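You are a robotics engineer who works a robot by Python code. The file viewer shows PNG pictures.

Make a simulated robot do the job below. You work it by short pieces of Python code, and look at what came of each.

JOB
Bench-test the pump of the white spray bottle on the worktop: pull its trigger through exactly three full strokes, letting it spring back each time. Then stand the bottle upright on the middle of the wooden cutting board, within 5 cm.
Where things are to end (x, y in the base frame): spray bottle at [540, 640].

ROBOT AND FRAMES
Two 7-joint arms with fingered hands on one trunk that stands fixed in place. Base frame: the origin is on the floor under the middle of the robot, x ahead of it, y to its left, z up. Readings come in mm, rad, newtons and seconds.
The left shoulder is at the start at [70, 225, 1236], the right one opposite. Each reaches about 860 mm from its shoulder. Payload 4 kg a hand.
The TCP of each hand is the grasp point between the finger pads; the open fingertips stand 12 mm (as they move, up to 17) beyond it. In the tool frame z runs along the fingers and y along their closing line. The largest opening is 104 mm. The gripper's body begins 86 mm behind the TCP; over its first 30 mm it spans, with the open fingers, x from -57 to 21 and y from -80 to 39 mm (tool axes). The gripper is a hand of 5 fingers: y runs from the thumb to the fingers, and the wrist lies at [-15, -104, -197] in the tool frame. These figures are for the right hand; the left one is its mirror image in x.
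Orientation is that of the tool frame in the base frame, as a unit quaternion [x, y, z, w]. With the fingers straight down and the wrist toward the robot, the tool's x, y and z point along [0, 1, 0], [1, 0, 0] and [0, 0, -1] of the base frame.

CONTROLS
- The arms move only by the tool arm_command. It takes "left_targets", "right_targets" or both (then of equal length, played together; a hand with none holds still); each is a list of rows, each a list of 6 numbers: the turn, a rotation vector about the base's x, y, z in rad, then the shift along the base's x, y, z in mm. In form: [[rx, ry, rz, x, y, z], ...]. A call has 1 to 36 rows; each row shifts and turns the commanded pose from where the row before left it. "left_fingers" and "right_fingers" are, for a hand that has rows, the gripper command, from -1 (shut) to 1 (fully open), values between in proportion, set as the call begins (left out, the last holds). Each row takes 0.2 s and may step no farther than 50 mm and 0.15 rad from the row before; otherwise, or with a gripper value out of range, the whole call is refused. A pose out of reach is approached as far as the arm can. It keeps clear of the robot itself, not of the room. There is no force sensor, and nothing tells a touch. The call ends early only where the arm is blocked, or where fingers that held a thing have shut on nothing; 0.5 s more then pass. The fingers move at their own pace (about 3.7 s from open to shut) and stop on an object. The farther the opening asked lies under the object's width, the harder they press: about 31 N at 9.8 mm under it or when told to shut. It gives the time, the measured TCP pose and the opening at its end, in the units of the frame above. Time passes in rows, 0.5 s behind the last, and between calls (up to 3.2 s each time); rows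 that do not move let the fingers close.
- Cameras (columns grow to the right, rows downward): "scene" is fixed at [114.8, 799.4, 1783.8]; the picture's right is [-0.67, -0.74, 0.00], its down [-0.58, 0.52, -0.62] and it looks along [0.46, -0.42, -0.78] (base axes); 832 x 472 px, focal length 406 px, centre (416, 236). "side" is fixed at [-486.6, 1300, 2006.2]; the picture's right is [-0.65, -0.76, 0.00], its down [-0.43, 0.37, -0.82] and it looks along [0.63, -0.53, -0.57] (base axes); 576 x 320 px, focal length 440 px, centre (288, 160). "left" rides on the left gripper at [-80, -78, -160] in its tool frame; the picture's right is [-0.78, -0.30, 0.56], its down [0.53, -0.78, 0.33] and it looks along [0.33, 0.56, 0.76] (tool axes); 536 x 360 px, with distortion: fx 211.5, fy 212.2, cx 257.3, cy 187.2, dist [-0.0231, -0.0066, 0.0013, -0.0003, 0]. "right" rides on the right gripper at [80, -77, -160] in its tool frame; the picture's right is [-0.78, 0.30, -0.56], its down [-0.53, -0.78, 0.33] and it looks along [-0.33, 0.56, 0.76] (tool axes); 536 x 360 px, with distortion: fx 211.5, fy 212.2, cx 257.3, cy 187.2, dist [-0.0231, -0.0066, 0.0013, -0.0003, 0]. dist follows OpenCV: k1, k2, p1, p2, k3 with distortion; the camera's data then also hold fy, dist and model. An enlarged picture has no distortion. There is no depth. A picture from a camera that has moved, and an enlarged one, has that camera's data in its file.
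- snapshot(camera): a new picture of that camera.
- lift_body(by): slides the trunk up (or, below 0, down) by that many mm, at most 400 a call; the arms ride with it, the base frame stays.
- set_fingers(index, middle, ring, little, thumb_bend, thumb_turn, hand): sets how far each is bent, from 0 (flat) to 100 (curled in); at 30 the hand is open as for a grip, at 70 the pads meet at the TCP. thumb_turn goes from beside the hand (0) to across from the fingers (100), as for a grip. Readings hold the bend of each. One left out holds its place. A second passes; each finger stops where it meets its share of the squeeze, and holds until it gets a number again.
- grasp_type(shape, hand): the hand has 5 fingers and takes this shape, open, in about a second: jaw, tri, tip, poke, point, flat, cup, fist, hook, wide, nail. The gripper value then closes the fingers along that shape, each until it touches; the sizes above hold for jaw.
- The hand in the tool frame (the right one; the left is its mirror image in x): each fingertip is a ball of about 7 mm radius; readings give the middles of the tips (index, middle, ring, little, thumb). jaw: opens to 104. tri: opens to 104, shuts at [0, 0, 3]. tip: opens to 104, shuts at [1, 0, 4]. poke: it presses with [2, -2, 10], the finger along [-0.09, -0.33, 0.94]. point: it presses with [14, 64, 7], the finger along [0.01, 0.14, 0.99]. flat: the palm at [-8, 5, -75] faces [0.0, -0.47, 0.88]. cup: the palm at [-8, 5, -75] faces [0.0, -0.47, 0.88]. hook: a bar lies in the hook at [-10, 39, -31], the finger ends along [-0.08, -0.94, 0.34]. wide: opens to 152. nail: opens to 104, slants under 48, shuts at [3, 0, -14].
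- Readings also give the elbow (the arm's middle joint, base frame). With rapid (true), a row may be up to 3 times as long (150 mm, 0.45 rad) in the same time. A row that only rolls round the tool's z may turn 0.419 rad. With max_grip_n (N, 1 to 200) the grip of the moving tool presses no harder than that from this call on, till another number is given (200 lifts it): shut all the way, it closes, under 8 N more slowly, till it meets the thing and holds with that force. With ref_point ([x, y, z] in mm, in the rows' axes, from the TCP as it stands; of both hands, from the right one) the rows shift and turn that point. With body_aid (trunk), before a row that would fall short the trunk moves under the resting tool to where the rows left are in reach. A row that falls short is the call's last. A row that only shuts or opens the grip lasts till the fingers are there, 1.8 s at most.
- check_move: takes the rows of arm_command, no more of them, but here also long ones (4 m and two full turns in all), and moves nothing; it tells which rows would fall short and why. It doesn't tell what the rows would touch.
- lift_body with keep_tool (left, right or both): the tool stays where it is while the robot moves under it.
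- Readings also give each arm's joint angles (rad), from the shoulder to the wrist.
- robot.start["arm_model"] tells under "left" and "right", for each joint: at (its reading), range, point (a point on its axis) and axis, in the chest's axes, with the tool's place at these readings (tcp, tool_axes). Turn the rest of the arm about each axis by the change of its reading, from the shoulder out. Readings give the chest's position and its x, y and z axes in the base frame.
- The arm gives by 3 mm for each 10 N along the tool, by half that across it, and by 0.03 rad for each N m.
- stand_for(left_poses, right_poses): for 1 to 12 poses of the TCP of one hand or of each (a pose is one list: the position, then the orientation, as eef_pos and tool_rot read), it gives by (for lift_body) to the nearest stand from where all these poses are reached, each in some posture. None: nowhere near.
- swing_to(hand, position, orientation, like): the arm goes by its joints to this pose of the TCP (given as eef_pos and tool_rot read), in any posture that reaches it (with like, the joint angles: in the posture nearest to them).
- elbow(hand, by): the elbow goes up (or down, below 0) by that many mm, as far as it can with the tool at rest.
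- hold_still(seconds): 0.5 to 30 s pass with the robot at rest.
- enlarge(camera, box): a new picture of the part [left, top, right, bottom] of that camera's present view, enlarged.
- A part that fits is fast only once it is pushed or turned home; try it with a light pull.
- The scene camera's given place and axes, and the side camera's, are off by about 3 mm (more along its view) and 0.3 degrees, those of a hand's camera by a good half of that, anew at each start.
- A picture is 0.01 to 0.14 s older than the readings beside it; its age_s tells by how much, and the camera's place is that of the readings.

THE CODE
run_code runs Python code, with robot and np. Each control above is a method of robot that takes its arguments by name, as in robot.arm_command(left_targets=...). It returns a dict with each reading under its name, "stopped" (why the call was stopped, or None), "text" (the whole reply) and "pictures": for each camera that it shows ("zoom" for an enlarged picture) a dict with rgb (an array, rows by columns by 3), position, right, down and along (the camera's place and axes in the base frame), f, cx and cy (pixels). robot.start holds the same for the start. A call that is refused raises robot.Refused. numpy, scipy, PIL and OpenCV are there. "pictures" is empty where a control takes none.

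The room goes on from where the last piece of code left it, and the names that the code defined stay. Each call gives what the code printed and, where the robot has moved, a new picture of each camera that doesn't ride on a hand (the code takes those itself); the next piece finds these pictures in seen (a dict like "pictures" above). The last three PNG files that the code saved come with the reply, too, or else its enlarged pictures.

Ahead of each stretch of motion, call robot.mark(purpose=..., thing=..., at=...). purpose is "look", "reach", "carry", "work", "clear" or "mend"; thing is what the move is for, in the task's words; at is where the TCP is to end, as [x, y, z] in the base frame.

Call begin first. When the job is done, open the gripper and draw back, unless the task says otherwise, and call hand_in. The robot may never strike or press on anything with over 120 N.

Request:
begin()

```text
The code runs in /workdir/runs/start0.
time_s: 0.0
left_eef_pos: [381.1, 477.5, 1204.6]
left_tool_rot: [0.707, 0.707, 0.0, 0.0]
left_grip_width: 103.8
left_shape: jaw
left_bend: [30.0, 30.0, 30.0, 30.0, 30.0, 97.0]
left_fingertips: [[-6.3, 57.8, 3.2], [10.5, 58.6, 4.6], [27.7, 60.1, 0.0], [42.8, 56.5, -18.5], [0.6, -58.6, 2.5]]
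left_joint angles: [-0.199, 1.346, 0.99, 2.014, 1.492, -1.752, 0.257]
left_elbow: [68.4, 551.3, 1179.0]
right_eef_pos: [569.2, 37.7, 1225.5]
right_tool_rot: [0.706, 0.708, 0.0, 0.0]
right_grip_width: 103.7
right_shape: jaw
right_bend: [30.0, 30.0, 30.0, 30.0, 30.0, 97.0]
right_fingertips: [[5.6, 58.2, 2.7], [-10.5, 59.4, 4.1], [-27.7, 59.0, -0.6], [-43.4, 57.7, -18.7], [-0.5, -59.1, 2.5]]
right_joint angles: [1.817, 0.169, -1.309, 1.475, -1.984, 1.707, -1.918]
right_elbow: [384.8, -260.3, 1323.0]
trunk travel left (down, up): [-731.0, 209.0]
chest position: [1.9, 0.0, 1236.6]
chest axes: [[1.0, 0.0004, -0.0002], [-0.0004, 1.0, -0.0002], [0.0002, 0.0002, 1.0]]
at 0 s; pictures: scene, side
```

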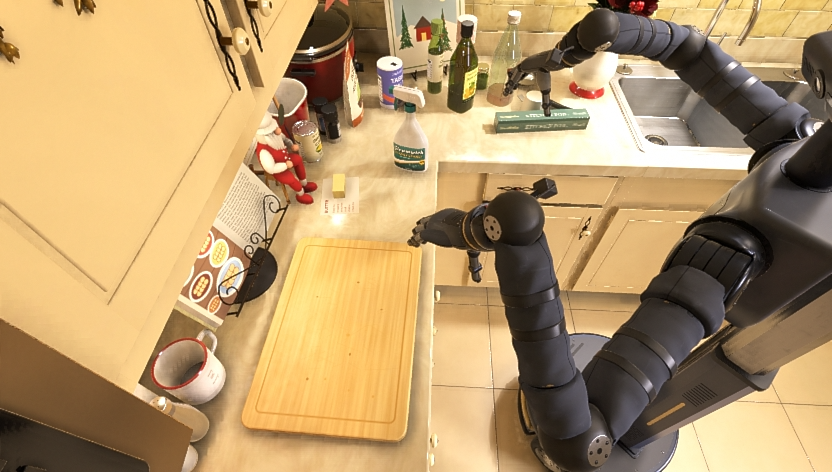

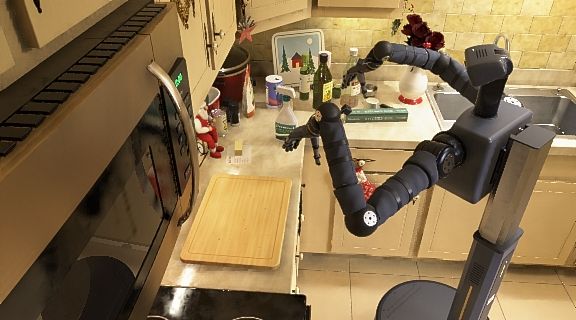

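```python
from PIL import Image
import json
print(robot.start.keys())
print(json.dumps(robot.start['arm_model'],default=lambda o: np.asarray(o).tolist()))
def save(p,name): Image.fromarray(np.asarray(p['rgb']).astype(np.uint8)).save(name)
z1=robot.enlarge(camera='scene',box=[360,75,460,185])['pictures']['zoom']
z2=robot.enlarge(camera='side',box=[255,80,320,150])['pictures']['zoom']
save(z1,'z1.png');save(z2,'z2.png')
for z in (z1,z2): print({k:v for k,v in z.items() if k!='rgb'}, z['rgb'].shape)
```

```text
dict_keys(['stopped', 'text', 'time_s', 'left_eef_pos', 'left_tool_rot', 'left_grip_width', 'left_shape', 'left_bend', 'left_fingertips', 'left_joint angles', 'left_elbow', 'right_eef_pos', 'right_tool_rot', 'right_grip_width', 'right_shape', 'right_bend', 'right_fingertips', 'right_joint angles', 'right_elbow', 'trunk travel left (down, up)', 'chest position', 'chest axes', 'pictures', 'arm_model'])
{"left": {"at": [-0.19984, 1.34635, 0.99013, 2.01394, 1.49226, -1.75249, 0.25656], "range": [[-1.15192, 2.96706], [-0.40143, 2.56563], [-2.56563, 2.56563], [0.03491, 2.51327], [-2.86234, 2.86234], [-2.00713, 2.00713], [-3.00197, 3.00197]], "point": [[69.8, 154.7, 0.1], [69.8, 224.7, 0.1], [65.4, 321.3, -21.4], [69.2, 550.2, -58.0], [139.0, 544.6, 15.1], [276.2, 491.9, 166.3], [309.3, 491.9, 122.3]], "axis": [[0.0, -1.0, -0.0002], [0.9801, 0.0, -0.1983], [0.0441, -0.975, 0.2179], [0.7134, -0.1219, -0.69], [-0.6507, 0.25, -0.717], [-0.2032, -0.9671, -0.1528], [-0.6019, 0.0003, 0.7985]], "slides": [false, false, false, false, false, false, false], "tcp": [380.6, 476.8, -31.0], "tool_axes": [[0.0006, 1.0, 0.0001], [1.0, -0.0006, 0.0002], [0.0002, 0.0001, -1.0]]}, "right": {"at": [1.81689, 0.16982, -1.3097, 1.47498, -1.98392, 1.70746, -1.91812], "range": [[-1.15192, 2.96706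], [-0.40143, 2.56563], [-2.56563, 2.56563], [0.03491, 2.51327], [-2.86234, 2.86234], [-2.00713, 2.00713], [-3.00197, 3.00197]], "point": [[69.8, -155.3, 0.0], [69.8, -225.3, 0.0], [164.4, -242.0, 23.8], [387.2, -262.0, 85.1], [424.5, -174.8, 120.3], [463.8, 21.6, 186.0], [496.9, 21.7, 142.1]], "axis": [[0.0, -1.0, -0.0002], [0.2437, 0.0002, -0.9698], [0.9559, -0.169, 0.2402], [-0.2777, -0.2546, 0.9263], [0.1865, 0.9316, 0.312], [-0.7516, 0.3398, -0.5654], [0.6015, 0.0009, -0.7989]], "slides": [false, false, false, false, false, false, false], "tcp": [568.2, 36.8, -11.3], "tool_axes": [[-0.0011, 1.0, 0.0004], [1.0, 0.0011, -0.0004], [-0.0004, 0.0004, -1.0]]}}
{'position': array([ 114.8,  799.4, 1783.8]), 'right': array([-0.6682, -0.744 ,  0.    ]), 'down': array([-0.5823,  0.523 , -0.6224]), 'along': array([ 0.463 , -0.4159, -0.7827]), 'f': 1742.9, 'cx': 441.7, 'cy': 690.8, 'age_s': 0.103} (472, 832, 3)
{'position': array([-486.6, 1300. , 2006.2]), 'right': array([-0.6468, -0.7627,  0.    ]), 'down': array([-0.4335,  0.3677, -0.8227]), 'along': array([ 0.6275, -0.5321, -0.5684]), 'f': 2009.6, 'cx': 290.3, 'cy': 365.7, 'age_s': 0.073} (320, 576, 3)
at 0 s; pictures: z1.png, z2.png
```

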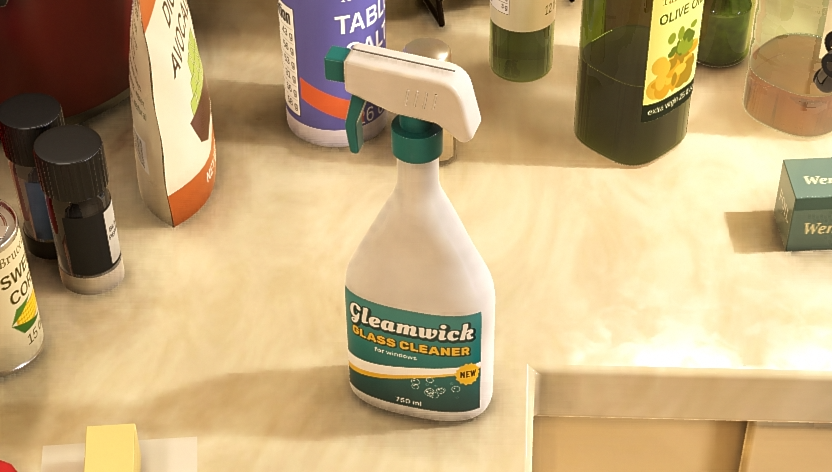

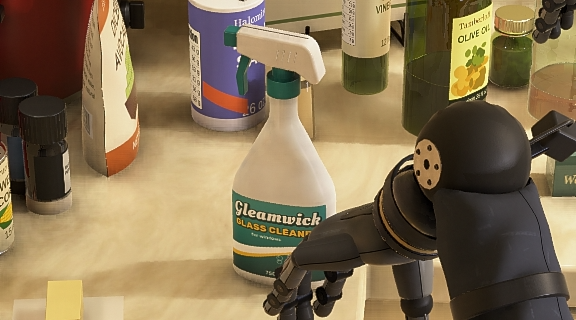

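```python
z3=robot.enlarge(camera='scene',box=[380,78,440,122])['pictures']['zoom']
pl=robot.snapshot(camera='left')['pictures']['left']
pr=robot.snapshot(camera='right')['pictures']['right']
save(z3,'z3.png');save(pl,'pl.png');save(pr,'pr.png')
for z in (z3,pl,pr): print({k:v for k,v in z.items() if k!='rgb'}, z['rgb'].shape)
```

```text
{'position': array([ 114.8,  799.4, 1783.8]), 'right': array([-0.6682, -0.744 ,  0.    ]), 'down': array([-0.5823,  0.523 , -0.6224]), 'along': array([ 0.463 , -0.4159, -0.7827]), 'f': 4357.3, 'cx': 480.4, 'cy': 1694.9, 'age_s': 0.103} (472, 832, 3)
{'position': array([ 302.5,  397.8, 1363.9]), 'right': array([-0.2963, -0.7757, -0.5572]), 'down': array([-0.7766,  0.5353, -0.3323]), 'along': array([ 0.556 ,  0.3343, -0.761 ]), 'f': 211.5, 'cx': 257.3, 'cy': 187.2, 'fy': 212.2, 'dist': array([-0.0231, -0.0066,  0.0013, -0.0003,  0.    ]), 'model': 'radial', 'age_s': 0.074} (360, 536, 3)
{'position': array([ 490.7,  117.5, 1384.4]), 'right': array([ 0.298 , -0.7749,  0.5573]), 'down': array([-0.7765, -0.5364, -0.3306]), 'along': array([ 0.5552, -0.3342, -0.7616]), 'f': 211.5, 'cx': 257.3, 'cy': 187.2, 'fy': 212.2, 'dist': array([-0.0231, -0.0066,  0.0013, -0.0003,  0.    ]), 'model': 'radial', 'age_s': 0.103} (360, 536, 3)
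at 0 s; pictures: z3.png, pl.png, pr.png
```

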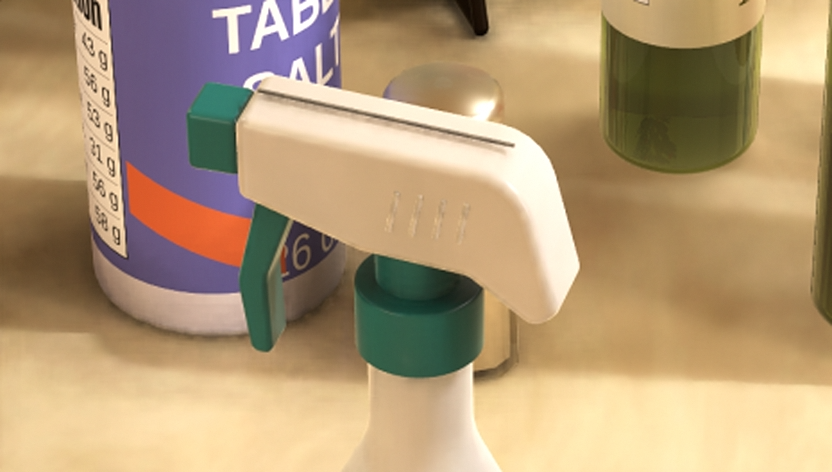

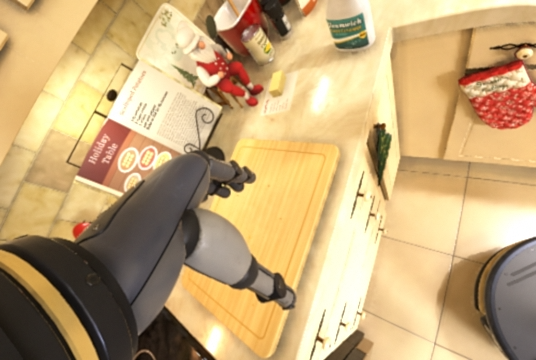

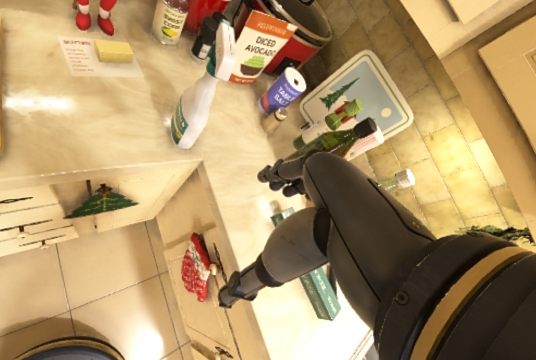

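```python
z4=robot.enlarge(camera='right',box=[150,0,270,160])['pictures']['zoom']
z5=robot.enlarge(camera='right',box=[185,5,265,90])['pictures']['zoom']
z6=robot.enlarge(camera='side',box=[265,80,310,108])['pictures']['zoom']
save(z4,'z4.png');save(z5,'z5.png');save(z6,'z6.png')
for z in (z4,z5,z6): print({k:v for k,v in z.items() if k!='rgb'}, z['rgb'].shape)
```

```text
{'position': array([ 490.7,  117.5, 1384.4]), 'right': array([ 0.298 , -0.7749,  0.5573]), 'down': array([-0.7765, -0.5364, -0.3306]), 'along': array([ 0.5552, -0.3342, -0.7616]), 'f': 453.1, 'cx': 373.0, 'cy': 415.3, 'age_s': 0.103} (357, 536, 3)
{'position': array([ 490.7,  117.5, 1384.4]), 'right': array([ 0.298 , -0.7749,  0.5573]), 'down': array([-0.7765, -0.5364, -0.3306]), 'along': array([ 0.5552, -0.3342, -0.7616]), 'f': 844.5, 'cx': 400.5, 'cy': 747.0, 'age_s': 0.103} (357, 536, 3)
{'position': array([-486.6, 1300. , 2006.2]), 'right': array([-0.6468, -0.7627,  0.    ]), 'down': array([-0.4335,  0.3677, -0.8227]), 'along': array([ 0.6275, -0.5321, -0.5684]), 'f': 5024.0, 'cx': 293.7, 'cy': 914.3, 'age_s': 0.073} (320, 576, 3)
at 0 s; pictures: z4.png, z5.png, z6.png
```

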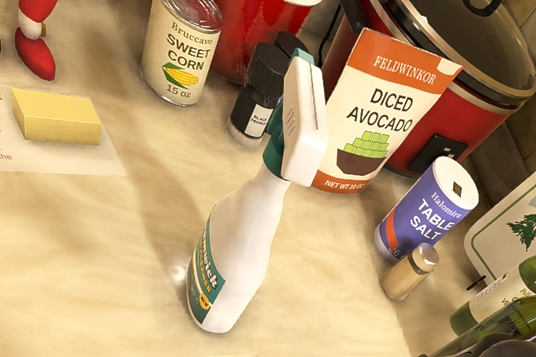

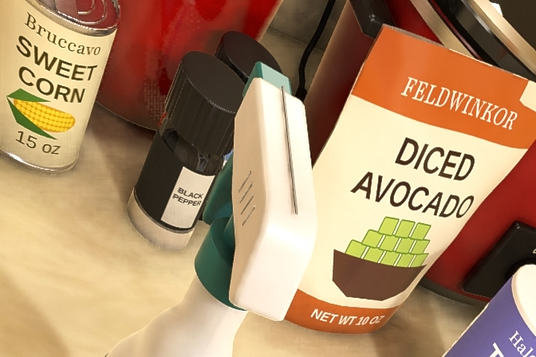

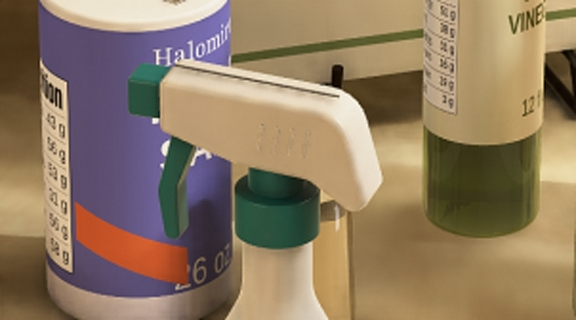

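```python
import cv2
from scipy.spatial.transform import Rotation as Rot
np.set_printoptions(precision=3,suppress=True,linewidth=160)
def ray(p,u,v):
    if 'dist' in p and p.get('dist') is not None:
        K=np.array([[p['f'],0,p['cx']],[0,p.get('fy',p['f']),p['cy']],[0,0,1.]])
        x,y=cv2.undistortPoints(np.array([[[u,v]]],float),K,np.array(p['dist'],float))[0,0]
    else:
        x=(u-p['cx'])/p['f'];y=(v-p['cy'])/p['f']
    d=x*np.array(p['right'])+y*np.array(p['down'])+np.array(p['along'])
    return np.array(p['position'],float),d/np.linalg.norm(d)
def tri(*obs):
    A=np.zeros((3,3));b=np.zeros(3);rs=[ray(*o) for o in obs]
    for o,d in rs:
        M=np.eye(3)-np.outer(d,d);A+=M;b+=M@o
    X=np.linalg.solve(A,b)
    return X,[round(float(np.linalg.norm(np.cross(X-o,d))),1) for o,d in rs]
def proj(p,X):
    X=np.atleast_2d(X)-np.array(p['position'])
    c=np.stack([X@np.array(p[k]) for k in('right','down','along')],1)
    if 'dist' in p and p.get('dist') is not None:
        K=np.array([[p['f'],0,p['cx']],[0,p.get('fy',p['f']),p['cy']],[0,0,1.]])
        return cv2.projectPoints(c,np.zeros(3),np.zeros(3),K,np.array(p['dist'],float))[0][:,0]
    return np.stack([p['cx']+p['f']*c[:,0]/c[:,2],p['cy']+p['f']*c[:,1]/c[:,2]],1)
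def onplane(p,u,v,P,n):
    o,d=ray(p,u,v);n=np.array(n,float)
    return o+d*((np.array(P)-o)@n)/(d@n)
sf=tri((z3,260,91),(z6,173,67),(z5,282,87));sb=tri((z3,514,145),(z6,339,97),(z5,297,213))
print('seam front',sf,'back',sb)
print(tri((z3,260,91),(z5,282,87)),tri((z3,514,145),(z5,297,213)))
print(tri((z6,173,67),(z5,282,87)),tri((z6,339,97),(z5,297,213)))
d=sf[0]-sb[0];print(d,np.degrees(np.arctan2(d[1],d[0])))
S=robot.start['pictures']['scene'];SD=robot.start['pictures']['side']
print('corner', tri((z1,529,367),(pr,202,160)))
print('board', tri((S,421,243),(SD,292,178),(pl,339,144)),tri((S,300,237),(SD,213,174),(pl,239,139)),tri((S,405,442),(SD,278,268),(pl,268,360)))
```

```text
seam front (array([ 889.434,  185.588, 1179.745]), [7.1, 6.4, 2.2]) back (array([ 832.674,  150.802, 1176.795]), [6.5, 6.1, 2.3])
(array([ 880.778,  184.223, 1184.578]), [2.4, 2.4]) (array([ 824.686,  150.014, 1181.666]), [2.3, 2.3])
(array([ 896.625,  187.528, 1175.006]), [1.1, 1.1]) (array([ 839.705,  151.948, 1171.659]), [1.6, 1.6])
[56.76  34.786  2.95 ] 31.502469026823334
corner (array([808.987,  84.306, 915.375]), [4.6, 4.6])
board (array([590.747, 359.589, 931.593]), [6.3, 4.6, 3.0]) (array([825.05 , 586.973, 928.034]), [7.9, 5.4, 3.7]) (array([261.663, 701.131, 925.999]), [4.1, 4.8, 1.1])
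at 0 s; pictures: none, as the robot has not moved
```

```python
ang=np.radians(31.5); n=np.array([np.cos(ang),np.sin(ang),0]); s=np.array([-n[1],n[0],0]); up=np.array([0,0,1.])
def rectify(p,P0,ur,vr,sc=6,off=0,n=n,s=s):
    us=np.arange(ur[0],ur[1],1/sc);vs=np.arange(vr[1],vr[0],-1/sc)
    U,V=np.meshgrid(us,vs)
    X=P0+U[...,None]*n+V[...,None]*up+off*s
    uv=proj(p,X.reshape(-1,3)).reshape(U.shape+(2,)).astype(np.float32)
    im=cv2.remap(np.asarray(p['rgb']).astype(np.uint8),uv[...,0],uv[...,1],cv2.INTER_CUBIC).copy()
    o=im.copy()
    for u in range(int(np.ceil(ur[0]/10))*10,int(ur[1]),10):
        x=int((u-ur[0])*sc);cv2.line(o,(x,0),(x,im.shape[0]),(0,0,255),1)
    for v in range(int(np.ceil(vr[0]/10))*10,int(vr[1]),10):
        y=int((vr[1]-v)*sc);cv2.line(o,(0,y),(im.shape[1],y),(0,0,255),1)
    im=cv2.addWeighted(im,.7,o,.3,0)
    for u in range(int(np.ceil(ur[0]/20))*20,int(ur[1]),20):
        cv2.putText(im,str(u),(int((u-ur[0])*sc)+2,12),0,.4,(0,0,0),1)
    for v in range(int(np.ceil(vr[0]/20))*20,int(vr[1]),20):
        cv2.putText(im,str(v),(2,int((vr[1]-v)*sc)-2),0,.4,(0,0,0),1)
    return im
zs=robot.enlarge(camera='scene',box=[360,80,460,138])['pictures']['zoom']
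zd=robot.enlarge(camera='side',box=[250,80,325,122])['pictures']['zoom']
Pa=onplane(z3,514,145,[828,150,1180],s);Pb=onplane(z6,339,97,[828,150,1180],s)
print(Pa,Pb)
Image.fromarray(np.hstack([rectify(zs,Pa,(-40,100),(-120,15),5),rectify(zd,Pb,(-40,100),(-120,15),5)])).save('r1.png')
Image.fromarray(np.hstack([rectify(z1,Pa,(-60,110),(-310,15),2.5),rectify(z2,Pb,(-60,110),(-310,15),2.5)])).save('r2.png')
```

```text
[ 826.467  149.06  1183.074] [ 836.644  155.297 1175.453]
at 0 s; pictures: r1.png, r2.png
```

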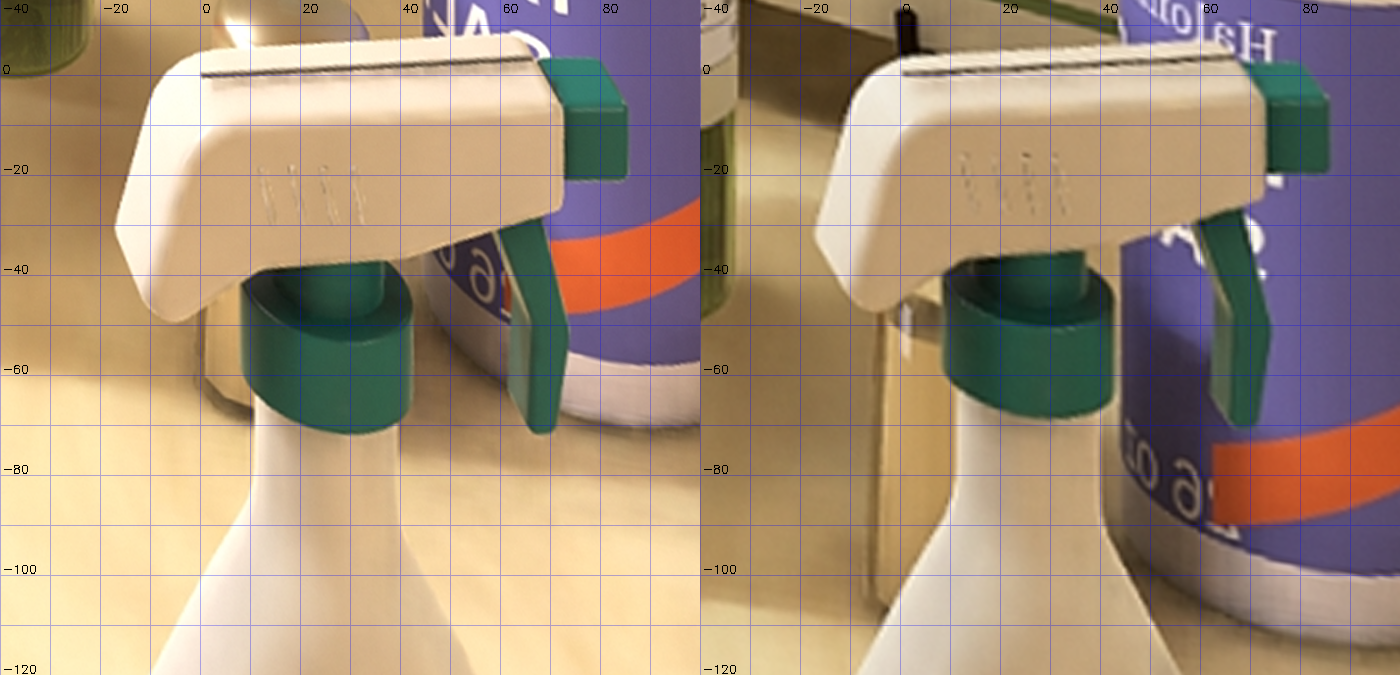

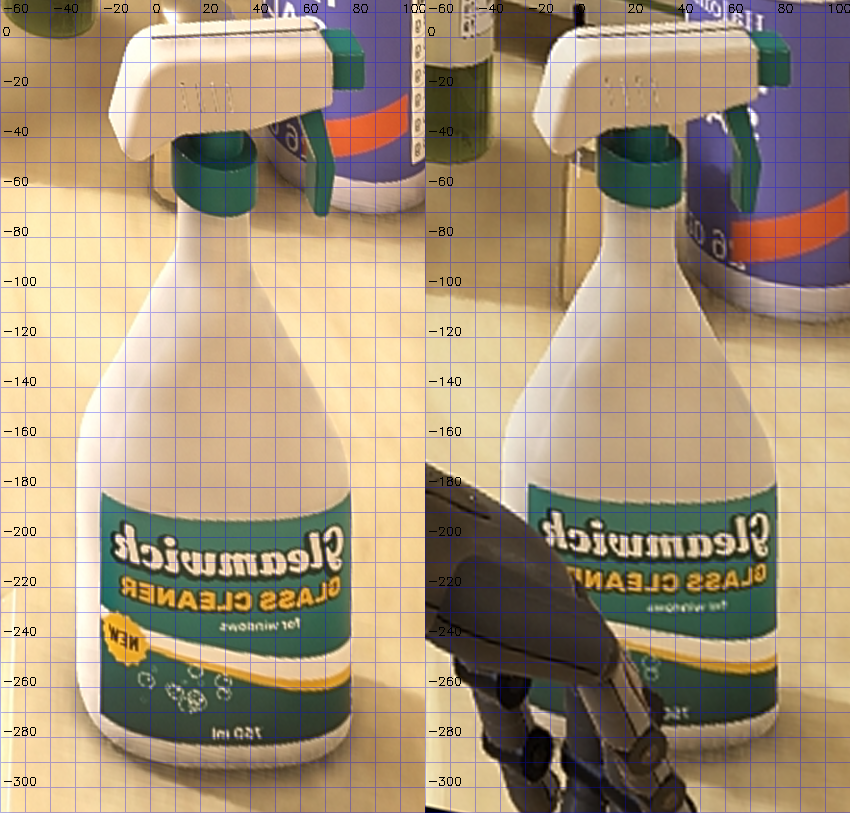

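```python
a=robot.enlarge(camera='scene',box=[395,185,515,290])['pictures']['zoom']
b=robot.enlarge(camera='scene',box=[490,45,590,120])['pictures']['zoom']
c=robot.enlarge(camera='left',box=[150,130,330,320])['pictures']['zoom']
save(a,'a.png');save(b,'b.png');save(c,'c.png')
print('santa hat',tri((S,266,121),(pl,187,40)),'feet',tri((S,305,199),(pl,252,101),(pr,83,22)))
print('butter',tri((S,339,180),(pl,276,80),(pr,115,47)))
def Rgrip(az,phi):
    az=np.radians(az);phi=np.radians(phi)
    nn=np.array([np.cos(az),np.sin(az),0]);z=np.array([nn[1],-nn[0],0]);y=nn*np.cos(phi)+up*np.sin(phi)
    return Rot.from_matrix(np.stack([np.cross(y,z),y,z],1))
Rg=Rgrip(31.5,12)
N0=np.array([828,150,1181.])+25*n
G=N0+up*(-73)
Pre=G-90*Rg.as_matrix()[:,2]
print(G,Pre,Rg.as_quat())
st=robot.start
R0=Rot.from_quat(st['left_tool_rot']);P0=np.array(st['left_eef_pos'])
print((Rg*R0.inv()).as_rotvec())
Rb=Rgrip(80,12);B=np.array([540,640,G[2]+18])
rows=[list((Rg*R0.inv()).as_rotvec())+list(Pre-P0),[0,0,0]+list(G-Pre),[0,0,0,0,0,60],list((Rb*Rg.inv()).as_rotvec())+list(B-G-[0,0,20]),[0,0,0,0,0,-40]]
print(robot.check_move(left_targets=rows)['text'])
```

```text
santa hat (array([ 978.762,  516.461, 1179.321]), [5.6, 5.6]) feet (array([941.859, 492.366, 919.625]), [3.8, 3.6, 4.1])
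butter (array([910.158, 388.75 , 947.44 ]), [7.1, 5.6, 2.6])
[ 849.316  163.062 1108.   ] [ 802.291  239.8   1108.   ] [ 0.408  0.577 -0.279  0.65 ]
[-1.465 -0.584  0.267]
every row is in reach
left fingertips at the last pose, as now bent (base frame): [[552.0, 694.0, 1144.0], [554.0, 698.0, 1128.0], [551.0, 703.0, 1111.0], [532.0, 707.0, 1096.0], [532.0, 582.0, 1114.0]]
at 0 s; pictures: scene, side, a.png, b.png, c.png
```

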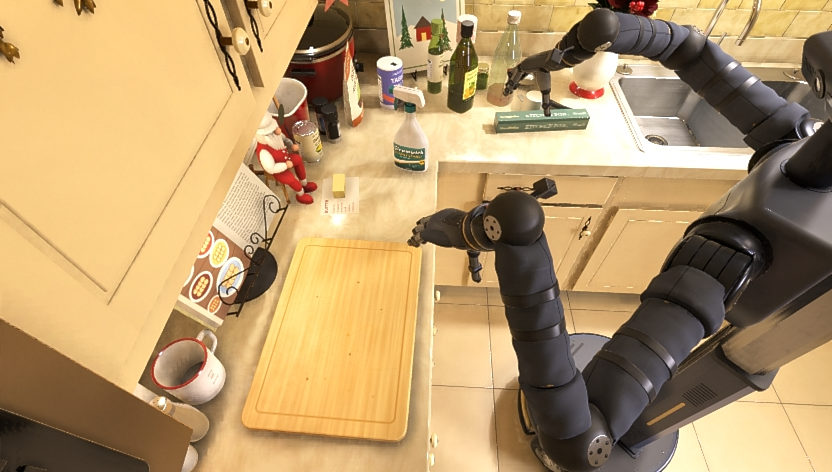

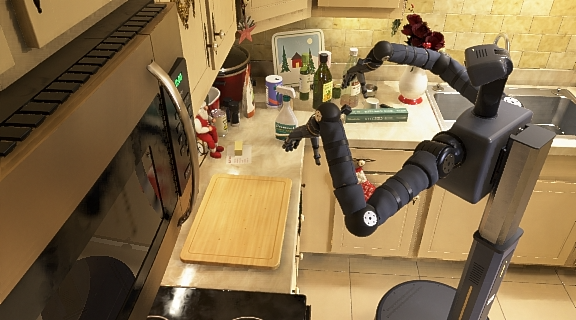

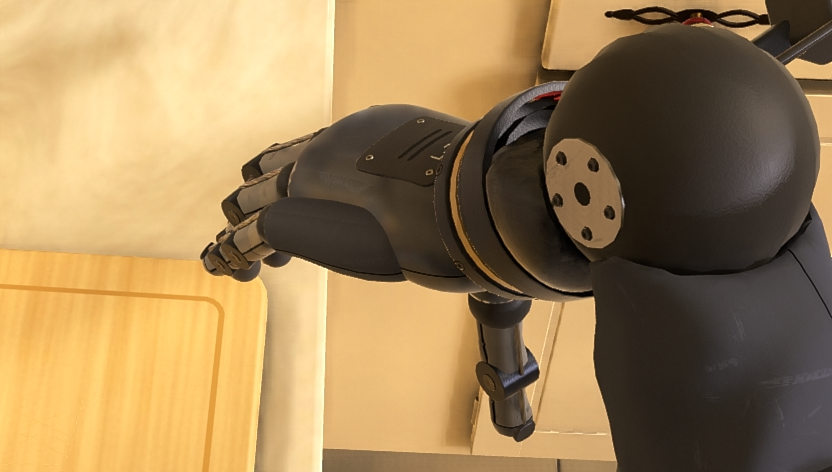

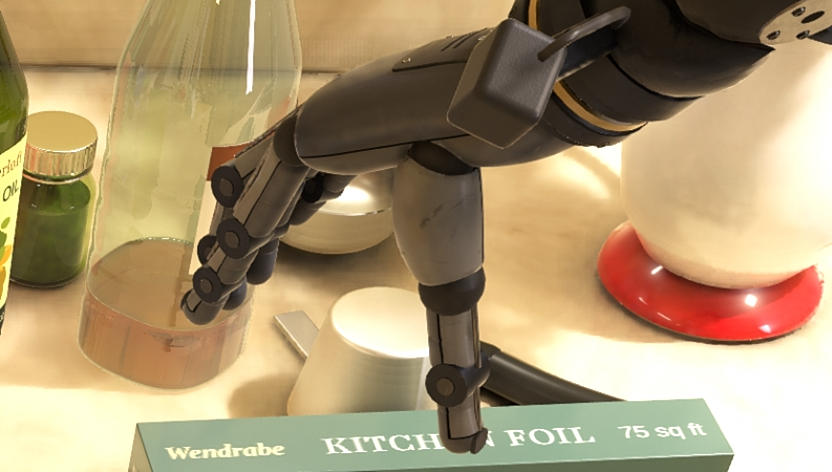

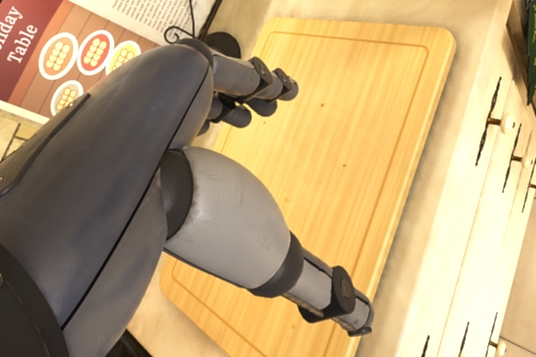

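```python
def rect_tool(p,P,R,xoff,yr=(-90,90),zr=(-130,25),sc=5):
    M=R.as_matrix()
    ys=np.arange(yr[0],yr[1],1/sc);zs_=np.arange(zr[1],zr[0],-1/sc)
    Y,Z=np.meshgrid(ys,zs_)
    X=np.array(P)+Y[...,None]*M[:,1]+Z[...,None]*M[:,2]+xoff*M[:,0]
    uv=proj(p,X.reshape(-1,3)).reshape(Y.shape+(2,)).astype(np.float32)
    im=cv2.remap(np.asarray(p['rgb']).astype(np.uint8),uv[...,0],uv[...,1],cv2.INTER_CUBIC)
    im=(255*(im/255.)**.6).astype(np.uint8);o=im.copy()
    for u in range(yr[0],yr[1],10):
        x=int((u-yr[0])*sc);cv2.line(o,(x,0),(x,im.shape[0]),(0,0,255),1)
    for v in range(zr[0],zr[1],10):
        y=int((zr[1]-v)*sc);cv2.line(o,(0,y),(im.shape[1],y),(0,0,255),1)
    im=cv2.addWeighted(im,.75,o,.25,0)
    for u in range(yr[0],yr[1],20): cv2.putText(im,str(u),(int((u-yr[0])*sc)+2,12),0,.4,(0,0,0),1)
    for v in range(zr[0],zr[1],20): cv2.putText(im,str(v),(2,int((zr[1]-v)*sc)-2),0,.4,(0,0,0),1)
    return im
Image.fromarray(rect_tool(b,st['right_eef_pos'],Rot.from_quat(st['right_tool_rot']),8)).save('h1.png')
Image.fromarray(rect_tool(c,st['left_eef_pos'],R0,-6)).save('h2.png')
zl=robot.enlarge(camera='left',box=[225,0,405,120])['pictures']['zoom'];save(zl,'zl.png')
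```

```text
at 0 s; pictures: h1.png, h2.png, zl.png
```

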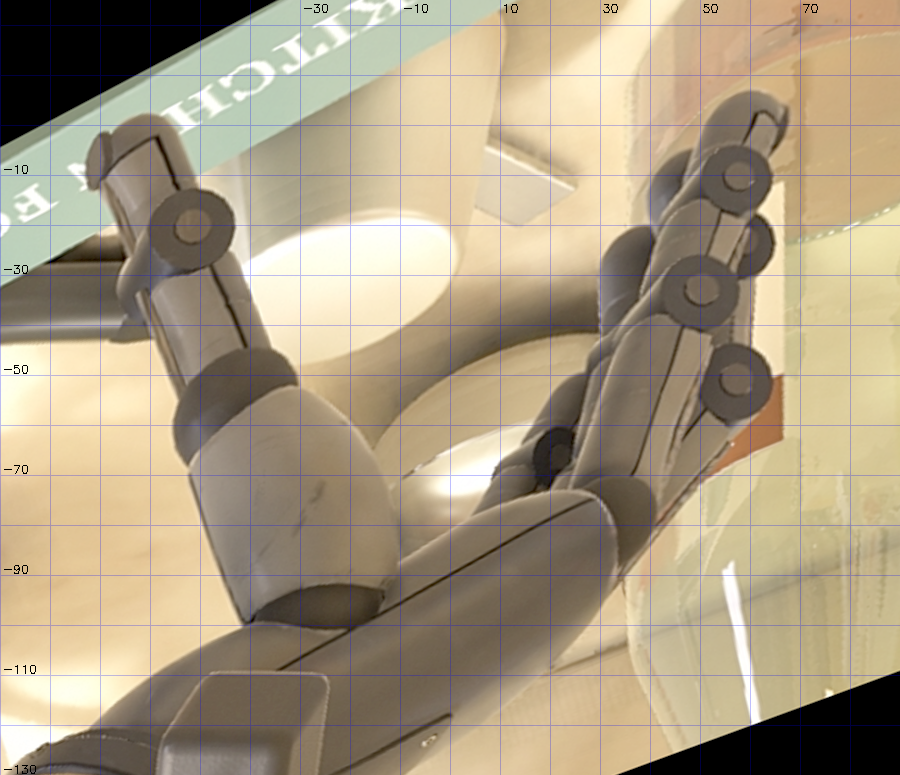

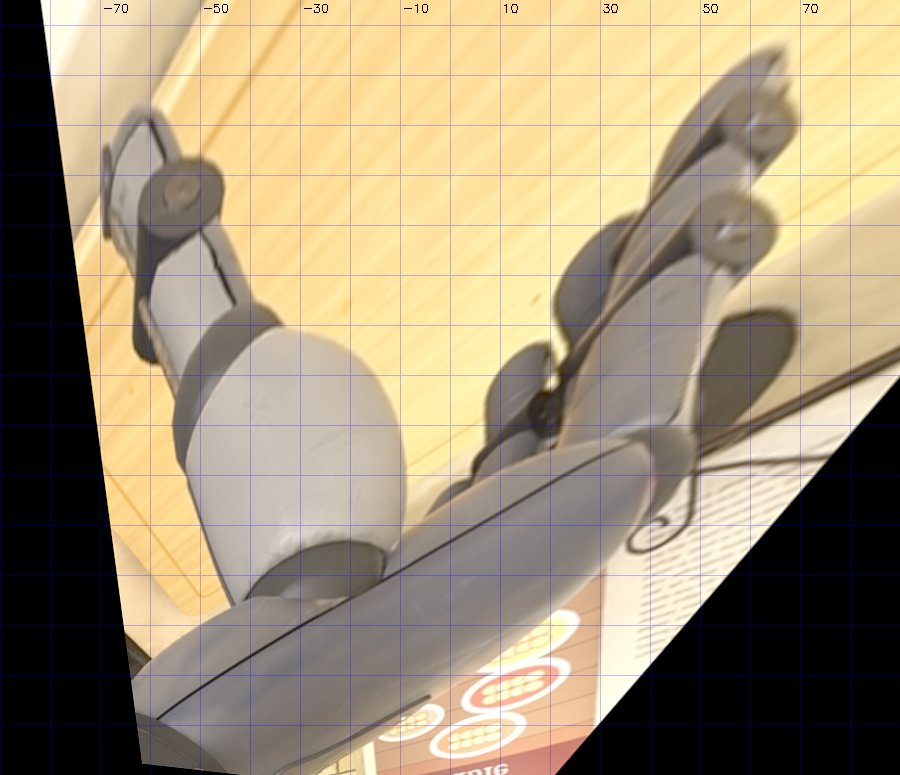

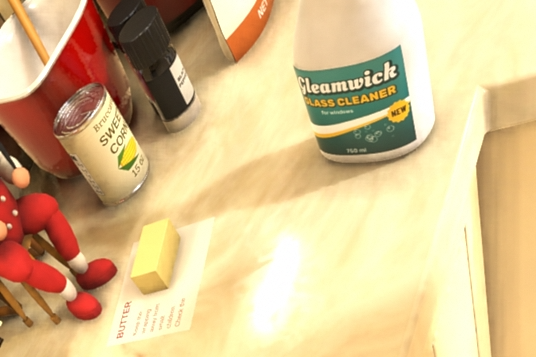

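```python
cmdP=P0.copy();cmdR=R0
def mkrows(Ps,Rs):
    rows=[];p,r=cmdP,cmdR
    for P,R in zip(Ps,Rs):
        rows.append([float(x) for x in list((R*r.inv()).as_rotvec())+list(P-p)]);p,r=P,R
    return rows
def ease(N):
    t=np.arange(1,N+1)/N;return t*t*(3-2*t)
def line(P,R,N):
    rv=(R*cmdR.inv()).as_rotvec();e=ease(N)
    return [cmdP+(np.array(P)-cmdP)*k for k in e],[Rot.from_rotvec(rv*k)*cmdR for k in e]
def run(Ps,Rs,**kw):
    global cmdP,cmdR,last
    last=robot.arm_command(left_targets=mkrows(Ps,Rs),**kw)
    cmdP,cmdR=np.array(Ps[-1]),Rs[-1]
    show(last);return last
def show(r):
    print('t',r['time_s'],'stopped',r['stopped'])
    for k in('left_eef_pos','left_tool_rot','left_grip_width','left_bend','left_fingertips','left_joint angles','left_elbow'):print(' ',k,np.array(r[k]).tolist())
Rg=Rgrip(31.5,14)
Pre=G-80*Rg.as_matrix()[:,2]
Ps,Rs=line(Pre,Rg,18)
print(robot.check_move(left_targets=mkrows(Ps,Rs))['text'])
robot.mark(purpose='reach',thing='white spray bottle',at=[float(x) for x in G])
run(Ps,Rs)
pl2=robot.snapshot(camera='left')['pictures']['left'];save(pl2,'pl2.png')
u,v=proj(pl2,G+up*25+n*10)[0];print(u,v)
zl2=robot.enlarge(camera='left',box=[int(u-75),int(v-55),int(u+75),int(v+55)])['pictures']['zoom'];save(zl2,'zl2.png')
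```

```text
every row is in reach
left fingertips at the last pose, as now bent (base frame): [[855.0, 257.0, 1128.0], [860.0, 259.0, 1112.0], [863.0, 265.0, 1096.0], [853.0, 282.0, 1081.0], [759.0, 199.0, 1094.0]]
t 4.7 stopped None
  left_eef_pos [808.1, 230.8, 1107.3]
  left_tool_rot [0.418, 0.571, -0.268, 0.654]
  left_grip_width 103.9
  left_bend [30.0, 30.0, 30.0, 30.0, 30.0, 97.0]
  left_fingertips [[-6.3, 57.8, 3.2], [10.5, 58.6, 4.6], [27.7, 60.1, 0.0], [42.8, 56.5, -18.5], [0.6, -58.6, 2.5]]
  left_joint angles [0.81, 0.262, -0.054, 0.942, 1.756, -0.496, -0.075]
  left_elbow [315.9, 309.3, 1031.4]
307.75117906146767 218.97651454398368
at 5 s; pictures: scene, side, pl2.png, zl2.png
```

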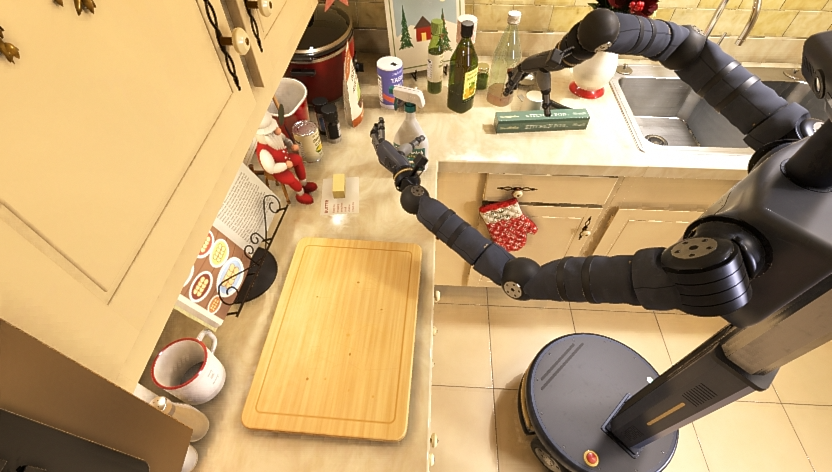

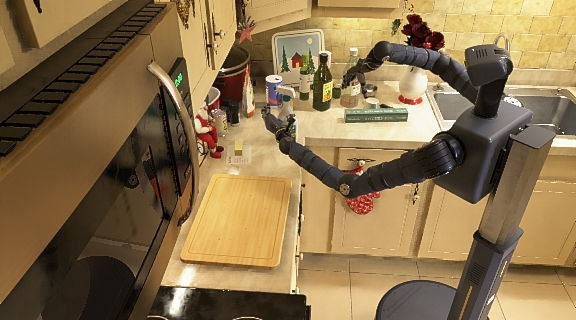

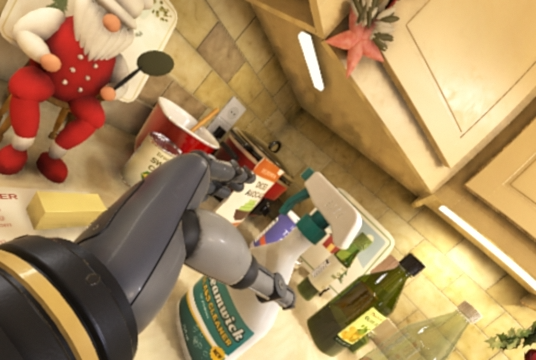

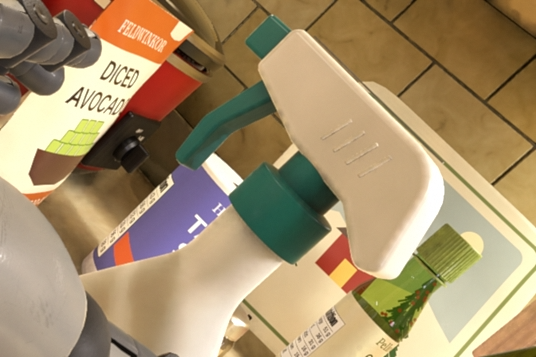

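```python
def big(p,k=2):
    q=dict(p);im=np.asarray(p['rgb']).astype(np.uint8)
    q['rgb']=cv2.resize(im,None,fx=k,fy=k,interpolation=cv2.INTER_CUBIC);q['f']=p['f']*k;q['cx']=(p['cx']+.5)*k-.5;q['cy']=(p['cy']+.5)*k-.5
    if 'fy' in q:q['fy']=p['fy']*k
    return q
def circ(C,r,r2=None,n=n,s=s):
    t=np.linspace(0,2*np.pi,60);r2=r if r2 is None else r2
    return C+np.outer(r*np.cos(t),n)+np.outer(r2*np.sin(t),s)
def model(N,n=n,s=s,up=up):
    L=[circ(N-42*up,16.2,None,n,s),circ(N-61*up,16.2,None,n,s),circ(N-86*up,14,None,n,s),np.array([N-25*n,N+41.5*n+3.4*up]),circ(N-269*up,52,29,n,s)]
    L.append(np.array([N+a*n+b*up+6*s for a,b in[(40,-24),(46.5,-47),(44,-67),(38.5,-67),(39.5,-47),(33,-25)]]))
    return L
def overlay(p,L,k=2):
    q=big(p,k);im=q['rgb'].copy()
    for l in L: cv2.polylines(im,[np.round(proj(q,l)*16).astype(np.int32)],False,(255,0,0),1,cv2.LINE_AA,4)
    return im
zr2=robot.enlarge(camera='right',box=[185,5,265,90])['pictures']['zoom']
print(zr2['position'],z5['position'])
for a_,b_ in [((352,120),(251,171)),((322,139),(239,192)),((391,156),(255,205)),((357,178),(242,226))]:
    print(tri((zl2,*a_),(z5,*b_)))
Image.fromarray(overlay(zl2,model(N0))).save('o1.png');Image.fromarray(overlay(zr2,model(N0))).save('o2.png');Image.fromarray(overlay(z3,model(N0),1)).save('o3.png')
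```

```text
[ 490.4  117.1 1384.1] [ 490.7  117.5 1384.4]
(array([ 840.317,  174.944, 1169.89 ]), [0.5, 0.5])
(array([ 842.406,  175.898, 1158.147]), [0.7, 0.7])
(array([ 824.928,  165.723, 1169.931]), [0.8, 0.8])
(array([ 827.024,  166.643, 1157.408]), [0.6, 0.6])
at 5 s; pictures: o1.png, o2.png, o3.png
```

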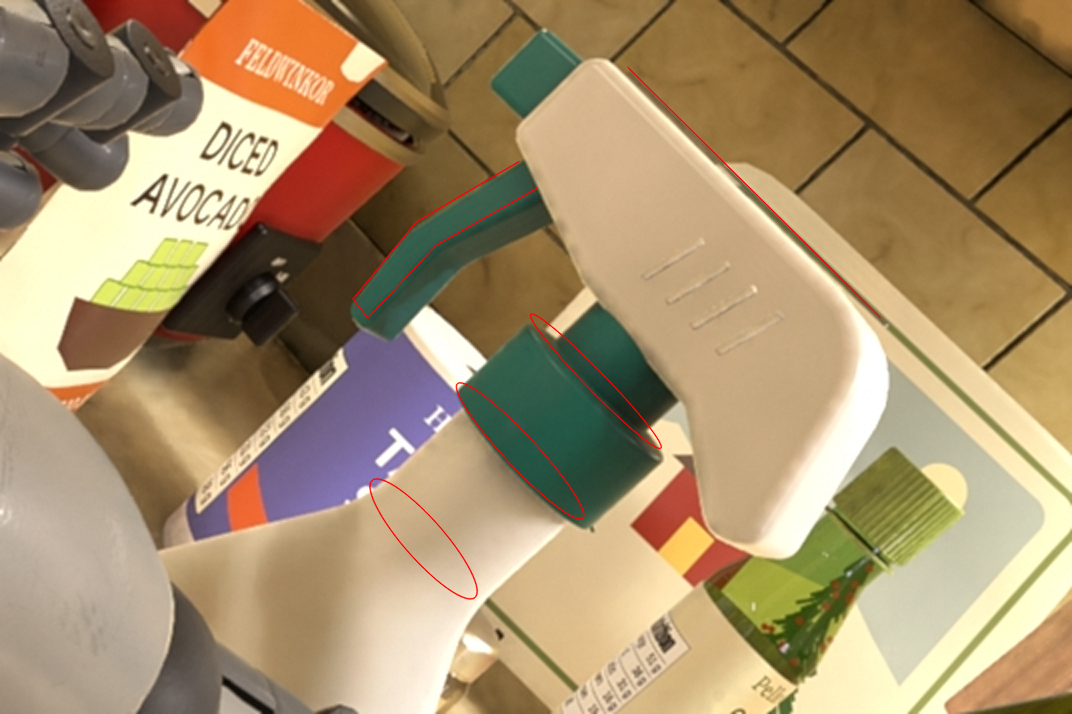

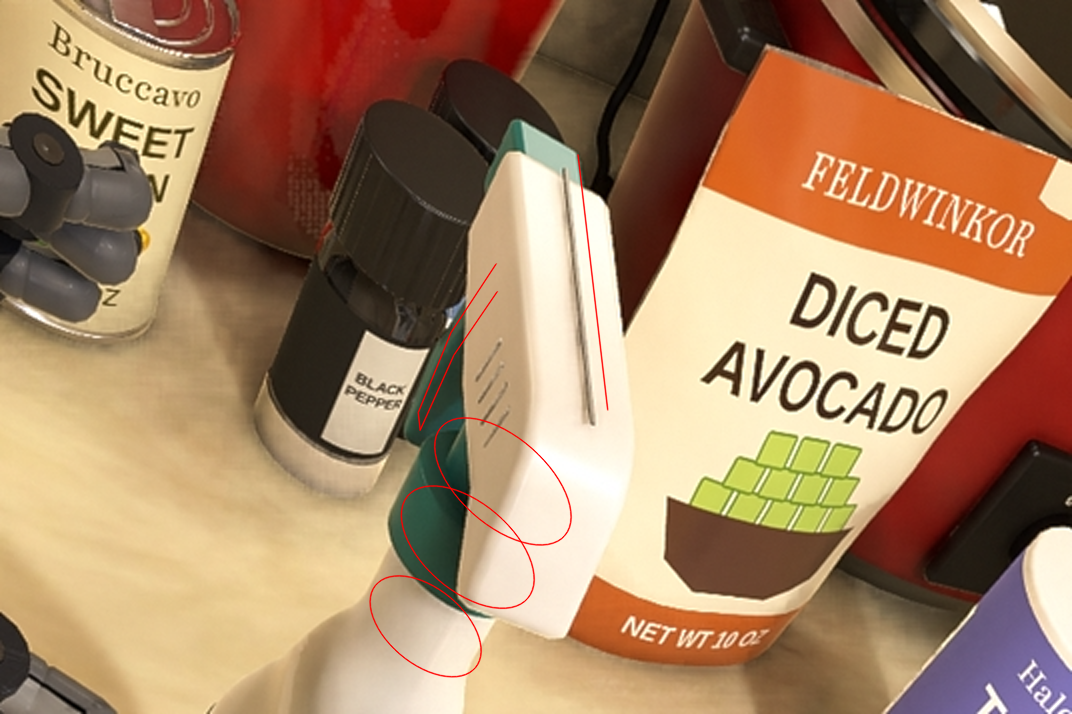

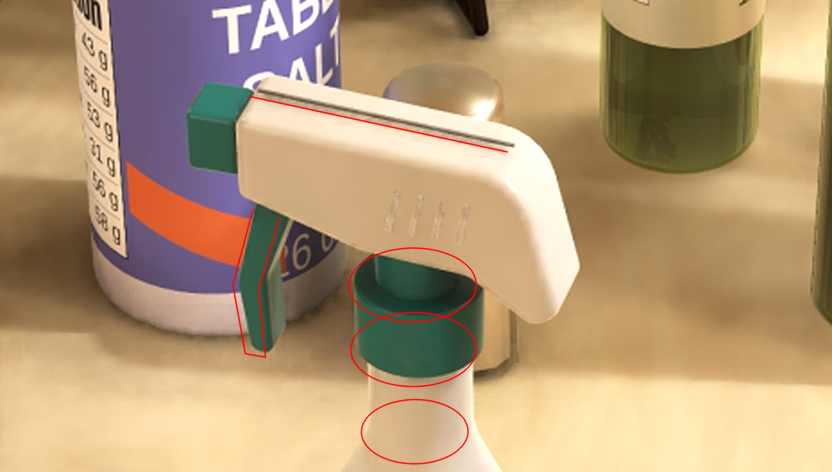

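```python
C=N0-50*up
a_=proj(zl2,C)[0]+[0,4.5];b_=proj(zr2,C)[0]+[-6.5,6]
X,e=tri((zl2,*a_),(zr2,*b_));print(X-C,e)
N1=N0+(X-C)
def tips(r):
    return np.array(r['left_eef_pos'])+Rot.from_quat(r['left_tool_rot']).apply(np.array(r['left_fingertips']))
def balls(p,T,r=7.3):
    L=[]
    for c_ in T:
        d=c_-p['position'];d/=np.linalg.norm(d);e1=np.cross(d,up);e1/=np.linalg.norm(e1);e2=np.cross(d,e1)
        L.append(circ(c_,r,None,e1,e2))
    return L
zl3=robot.enlarge(camera='left',box=[200,145,380,320])['pictures']['zoom']
zr3=robot.enlarge(camera='right',box=[120,0,270,110])['pictures']['zoom']
zs3=robot.enlarge(camera='scene',box=[350,80,450,160])['pictures']['zoom']
for p,nm,k in((zl3,'o1',2),(zr3,'o2',2),(zs3,'o3',2)):
    Image.fromarray(overlay(p,model(N1)+balls(p,tips(last)),k)).save(nm+'.png')
```

```text
[-3.864  0.93  -1.119] [0.7, 0.7]
at 5 s; pictures: o1.png, o2.png, o3.png
```

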